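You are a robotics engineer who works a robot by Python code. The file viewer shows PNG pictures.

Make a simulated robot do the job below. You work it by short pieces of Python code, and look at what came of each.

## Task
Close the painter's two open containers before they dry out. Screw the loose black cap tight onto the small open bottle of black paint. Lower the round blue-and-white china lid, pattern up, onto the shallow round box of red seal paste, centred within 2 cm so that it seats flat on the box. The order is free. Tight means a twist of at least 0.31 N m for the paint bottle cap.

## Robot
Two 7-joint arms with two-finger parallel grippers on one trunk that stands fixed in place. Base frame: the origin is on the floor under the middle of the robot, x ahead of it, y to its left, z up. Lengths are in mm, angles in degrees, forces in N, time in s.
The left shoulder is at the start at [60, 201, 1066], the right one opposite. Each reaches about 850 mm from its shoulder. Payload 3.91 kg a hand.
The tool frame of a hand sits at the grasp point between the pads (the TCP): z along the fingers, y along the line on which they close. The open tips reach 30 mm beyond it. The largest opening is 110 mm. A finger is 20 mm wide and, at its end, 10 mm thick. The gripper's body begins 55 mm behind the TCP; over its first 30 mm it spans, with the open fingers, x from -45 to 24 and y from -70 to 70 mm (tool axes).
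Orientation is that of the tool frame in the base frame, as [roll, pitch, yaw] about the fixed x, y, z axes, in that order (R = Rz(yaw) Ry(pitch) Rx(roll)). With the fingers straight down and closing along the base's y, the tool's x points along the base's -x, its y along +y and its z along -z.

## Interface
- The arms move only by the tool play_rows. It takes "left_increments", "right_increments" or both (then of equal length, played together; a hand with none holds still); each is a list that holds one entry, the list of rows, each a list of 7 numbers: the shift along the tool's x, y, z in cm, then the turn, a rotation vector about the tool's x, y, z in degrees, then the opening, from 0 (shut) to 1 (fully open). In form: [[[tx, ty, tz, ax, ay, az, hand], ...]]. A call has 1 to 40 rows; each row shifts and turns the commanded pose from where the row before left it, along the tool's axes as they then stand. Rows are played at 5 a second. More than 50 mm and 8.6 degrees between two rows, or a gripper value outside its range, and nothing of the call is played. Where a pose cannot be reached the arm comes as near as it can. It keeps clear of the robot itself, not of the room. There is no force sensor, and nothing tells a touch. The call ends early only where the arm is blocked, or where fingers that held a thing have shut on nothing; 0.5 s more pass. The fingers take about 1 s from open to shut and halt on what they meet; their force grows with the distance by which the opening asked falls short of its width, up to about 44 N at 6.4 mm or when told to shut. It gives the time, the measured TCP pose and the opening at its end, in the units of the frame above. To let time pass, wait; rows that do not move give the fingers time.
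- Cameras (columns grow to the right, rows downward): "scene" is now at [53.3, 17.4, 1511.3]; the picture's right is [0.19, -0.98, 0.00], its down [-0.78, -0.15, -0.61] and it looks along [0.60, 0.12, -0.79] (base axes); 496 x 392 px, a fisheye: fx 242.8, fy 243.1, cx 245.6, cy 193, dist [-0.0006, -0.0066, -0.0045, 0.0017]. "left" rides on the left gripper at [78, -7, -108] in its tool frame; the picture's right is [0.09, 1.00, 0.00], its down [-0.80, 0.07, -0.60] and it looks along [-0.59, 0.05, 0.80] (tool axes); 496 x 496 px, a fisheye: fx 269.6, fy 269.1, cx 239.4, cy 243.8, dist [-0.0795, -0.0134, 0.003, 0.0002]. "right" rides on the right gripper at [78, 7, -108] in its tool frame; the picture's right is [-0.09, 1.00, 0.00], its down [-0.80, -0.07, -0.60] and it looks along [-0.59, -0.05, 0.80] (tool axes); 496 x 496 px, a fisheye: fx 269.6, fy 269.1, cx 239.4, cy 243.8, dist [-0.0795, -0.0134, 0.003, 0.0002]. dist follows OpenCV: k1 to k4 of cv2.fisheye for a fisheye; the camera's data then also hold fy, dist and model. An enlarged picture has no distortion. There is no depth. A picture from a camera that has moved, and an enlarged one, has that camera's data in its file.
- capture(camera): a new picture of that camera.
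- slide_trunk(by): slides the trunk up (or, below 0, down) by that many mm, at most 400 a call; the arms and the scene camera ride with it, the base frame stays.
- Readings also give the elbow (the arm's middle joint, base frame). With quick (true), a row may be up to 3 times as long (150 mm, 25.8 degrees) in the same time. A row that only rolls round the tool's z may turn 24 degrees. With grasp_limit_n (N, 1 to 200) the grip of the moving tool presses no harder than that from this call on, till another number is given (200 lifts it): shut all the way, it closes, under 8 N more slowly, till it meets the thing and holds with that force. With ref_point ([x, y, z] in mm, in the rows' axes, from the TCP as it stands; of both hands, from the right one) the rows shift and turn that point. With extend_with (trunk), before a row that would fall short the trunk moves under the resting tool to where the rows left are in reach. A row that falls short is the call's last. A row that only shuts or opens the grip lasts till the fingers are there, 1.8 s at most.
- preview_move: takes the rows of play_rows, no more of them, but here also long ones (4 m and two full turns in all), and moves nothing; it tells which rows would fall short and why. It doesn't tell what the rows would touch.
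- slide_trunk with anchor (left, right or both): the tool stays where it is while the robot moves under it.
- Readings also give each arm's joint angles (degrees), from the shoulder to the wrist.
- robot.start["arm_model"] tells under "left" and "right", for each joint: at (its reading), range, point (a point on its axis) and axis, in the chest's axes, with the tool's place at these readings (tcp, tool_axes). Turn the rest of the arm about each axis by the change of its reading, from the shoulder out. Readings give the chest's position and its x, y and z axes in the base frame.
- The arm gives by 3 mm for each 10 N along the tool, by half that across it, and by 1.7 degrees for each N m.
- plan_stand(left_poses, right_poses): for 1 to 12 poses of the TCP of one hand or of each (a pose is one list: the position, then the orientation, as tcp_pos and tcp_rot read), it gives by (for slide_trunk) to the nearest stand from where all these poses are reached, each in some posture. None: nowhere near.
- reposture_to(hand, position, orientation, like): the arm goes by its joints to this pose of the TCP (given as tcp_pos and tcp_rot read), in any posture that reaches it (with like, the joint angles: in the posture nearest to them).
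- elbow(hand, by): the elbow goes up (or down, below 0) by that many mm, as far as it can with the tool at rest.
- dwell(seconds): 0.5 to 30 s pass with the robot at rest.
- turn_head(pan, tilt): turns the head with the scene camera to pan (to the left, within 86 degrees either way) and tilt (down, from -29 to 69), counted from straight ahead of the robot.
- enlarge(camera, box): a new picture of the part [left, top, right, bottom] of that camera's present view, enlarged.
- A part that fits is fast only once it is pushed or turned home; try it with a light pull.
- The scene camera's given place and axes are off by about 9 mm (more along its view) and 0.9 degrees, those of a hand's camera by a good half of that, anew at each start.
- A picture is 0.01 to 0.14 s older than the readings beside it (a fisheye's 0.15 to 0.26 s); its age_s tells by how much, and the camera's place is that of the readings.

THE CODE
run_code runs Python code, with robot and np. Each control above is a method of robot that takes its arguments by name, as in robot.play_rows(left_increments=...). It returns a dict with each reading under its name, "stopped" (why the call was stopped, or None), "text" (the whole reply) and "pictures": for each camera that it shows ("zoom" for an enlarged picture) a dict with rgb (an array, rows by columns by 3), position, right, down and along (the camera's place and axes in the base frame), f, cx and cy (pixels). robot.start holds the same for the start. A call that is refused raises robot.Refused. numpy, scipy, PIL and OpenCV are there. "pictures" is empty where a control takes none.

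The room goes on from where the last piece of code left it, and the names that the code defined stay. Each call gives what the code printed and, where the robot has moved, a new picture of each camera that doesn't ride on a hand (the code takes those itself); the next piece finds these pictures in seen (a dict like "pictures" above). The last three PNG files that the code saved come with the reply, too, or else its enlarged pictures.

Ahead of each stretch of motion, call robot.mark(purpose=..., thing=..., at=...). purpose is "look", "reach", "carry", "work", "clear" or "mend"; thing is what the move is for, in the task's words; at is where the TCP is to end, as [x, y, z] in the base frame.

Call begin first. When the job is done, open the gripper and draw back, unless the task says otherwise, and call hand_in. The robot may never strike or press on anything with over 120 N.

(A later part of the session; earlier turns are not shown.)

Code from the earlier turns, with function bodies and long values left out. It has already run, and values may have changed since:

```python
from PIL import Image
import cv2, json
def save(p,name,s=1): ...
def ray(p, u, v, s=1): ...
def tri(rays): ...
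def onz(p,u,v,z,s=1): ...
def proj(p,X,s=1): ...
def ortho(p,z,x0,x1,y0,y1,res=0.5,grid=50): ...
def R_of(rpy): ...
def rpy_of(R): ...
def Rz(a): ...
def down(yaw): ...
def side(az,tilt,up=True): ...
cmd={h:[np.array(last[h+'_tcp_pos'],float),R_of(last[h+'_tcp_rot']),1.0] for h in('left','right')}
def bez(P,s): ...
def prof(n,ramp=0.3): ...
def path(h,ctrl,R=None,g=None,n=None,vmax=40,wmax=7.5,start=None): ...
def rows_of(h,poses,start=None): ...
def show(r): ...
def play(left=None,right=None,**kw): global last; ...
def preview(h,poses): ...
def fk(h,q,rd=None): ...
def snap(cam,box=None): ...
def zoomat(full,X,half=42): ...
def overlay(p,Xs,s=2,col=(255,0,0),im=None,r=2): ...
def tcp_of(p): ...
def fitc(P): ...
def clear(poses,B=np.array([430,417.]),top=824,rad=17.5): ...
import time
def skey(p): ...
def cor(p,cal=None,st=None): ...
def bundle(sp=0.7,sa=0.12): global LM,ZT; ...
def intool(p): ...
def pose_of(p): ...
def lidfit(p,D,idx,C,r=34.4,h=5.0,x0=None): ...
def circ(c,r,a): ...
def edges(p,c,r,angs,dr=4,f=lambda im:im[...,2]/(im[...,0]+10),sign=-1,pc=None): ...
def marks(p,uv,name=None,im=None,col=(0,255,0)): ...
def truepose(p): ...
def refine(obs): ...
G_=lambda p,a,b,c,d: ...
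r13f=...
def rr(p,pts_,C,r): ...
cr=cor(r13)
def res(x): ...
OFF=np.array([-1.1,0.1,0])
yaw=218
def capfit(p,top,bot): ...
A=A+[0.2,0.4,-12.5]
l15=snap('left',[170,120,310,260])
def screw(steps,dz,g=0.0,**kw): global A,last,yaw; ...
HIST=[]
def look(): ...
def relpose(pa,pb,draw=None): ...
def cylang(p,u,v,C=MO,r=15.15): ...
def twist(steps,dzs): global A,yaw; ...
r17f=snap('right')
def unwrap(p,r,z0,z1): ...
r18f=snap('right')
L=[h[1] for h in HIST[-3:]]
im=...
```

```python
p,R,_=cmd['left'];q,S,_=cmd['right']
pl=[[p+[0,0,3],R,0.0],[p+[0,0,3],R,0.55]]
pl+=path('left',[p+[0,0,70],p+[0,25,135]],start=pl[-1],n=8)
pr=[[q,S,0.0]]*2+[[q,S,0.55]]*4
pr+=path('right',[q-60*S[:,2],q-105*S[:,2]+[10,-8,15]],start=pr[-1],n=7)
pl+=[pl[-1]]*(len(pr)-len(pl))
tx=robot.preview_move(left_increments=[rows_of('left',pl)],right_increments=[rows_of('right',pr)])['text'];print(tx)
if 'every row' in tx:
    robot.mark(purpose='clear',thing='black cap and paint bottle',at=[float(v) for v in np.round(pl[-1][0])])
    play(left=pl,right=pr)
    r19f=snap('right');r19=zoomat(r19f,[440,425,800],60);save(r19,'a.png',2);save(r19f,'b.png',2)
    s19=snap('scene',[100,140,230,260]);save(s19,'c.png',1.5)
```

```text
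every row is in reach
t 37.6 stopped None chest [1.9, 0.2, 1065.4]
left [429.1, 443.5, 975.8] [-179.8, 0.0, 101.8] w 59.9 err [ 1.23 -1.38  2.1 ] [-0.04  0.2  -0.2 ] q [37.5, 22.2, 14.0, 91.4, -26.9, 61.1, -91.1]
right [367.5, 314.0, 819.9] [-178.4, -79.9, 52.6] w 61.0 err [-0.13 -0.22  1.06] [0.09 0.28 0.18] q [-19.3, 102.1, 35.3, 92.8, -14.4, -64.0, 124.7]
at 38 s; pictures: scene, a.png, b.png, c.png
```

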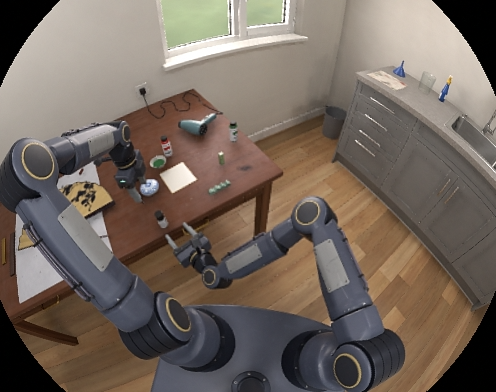

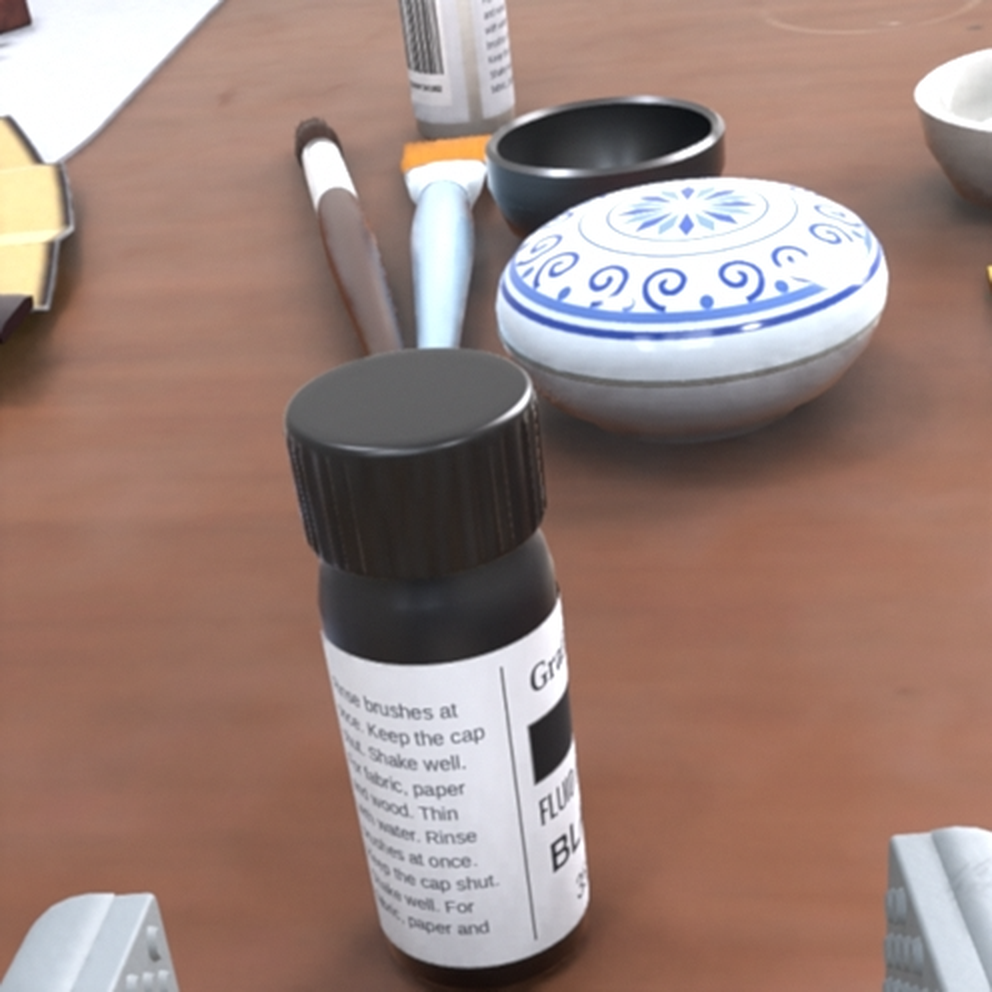

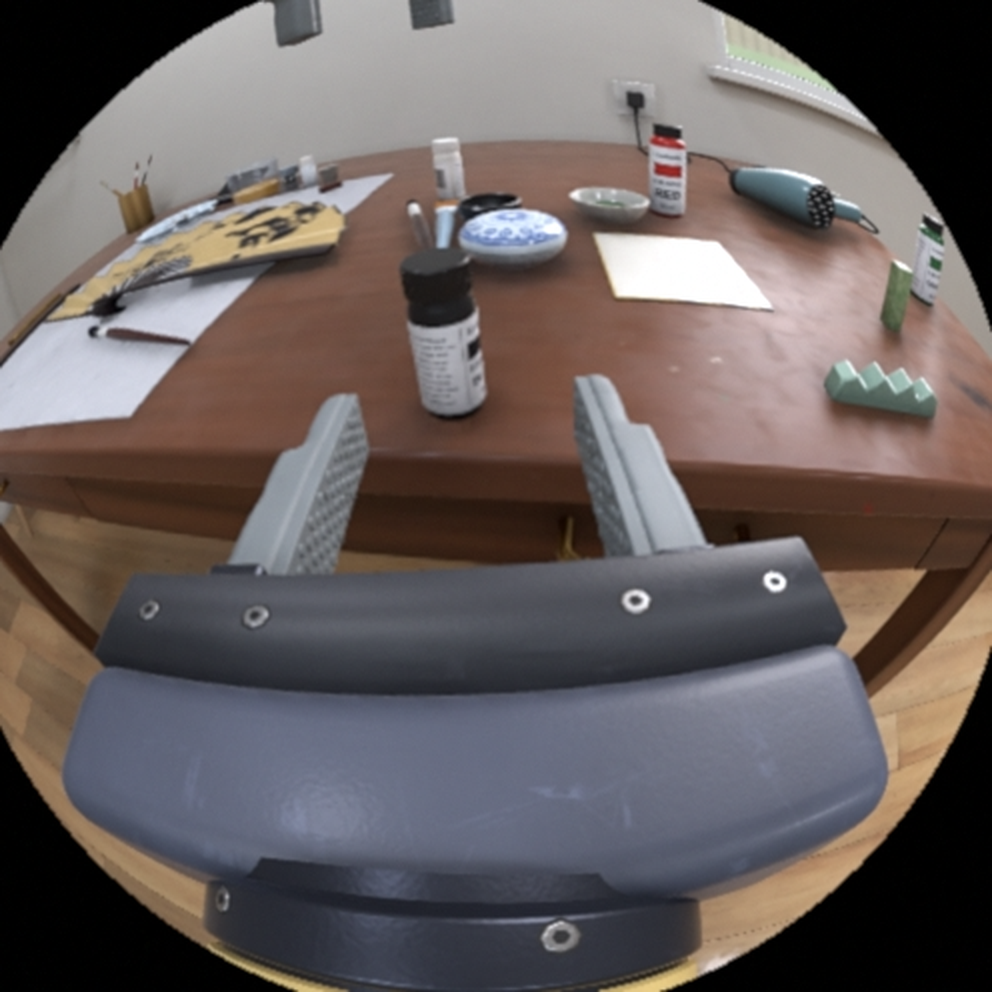

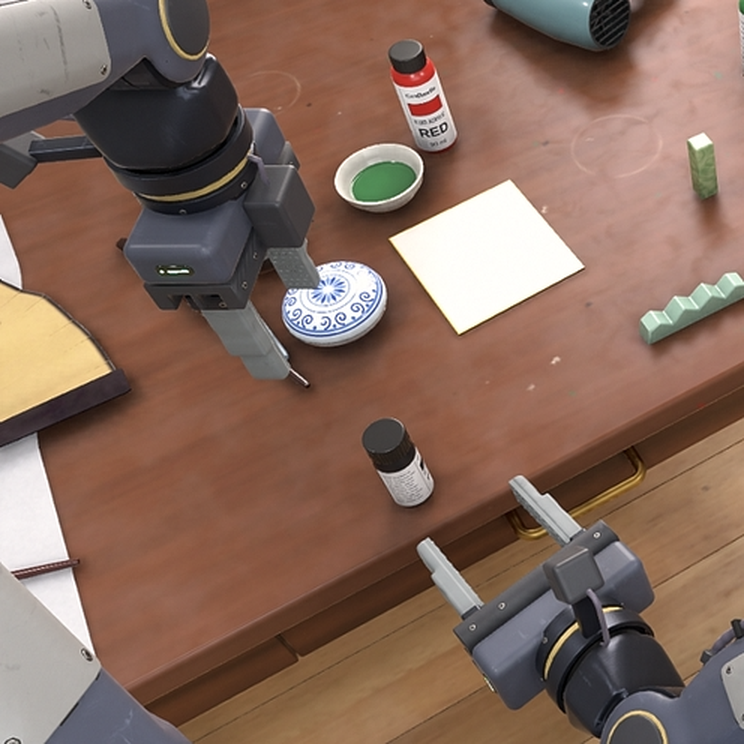

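Request:
hand_in()

```text
Handed in.
```

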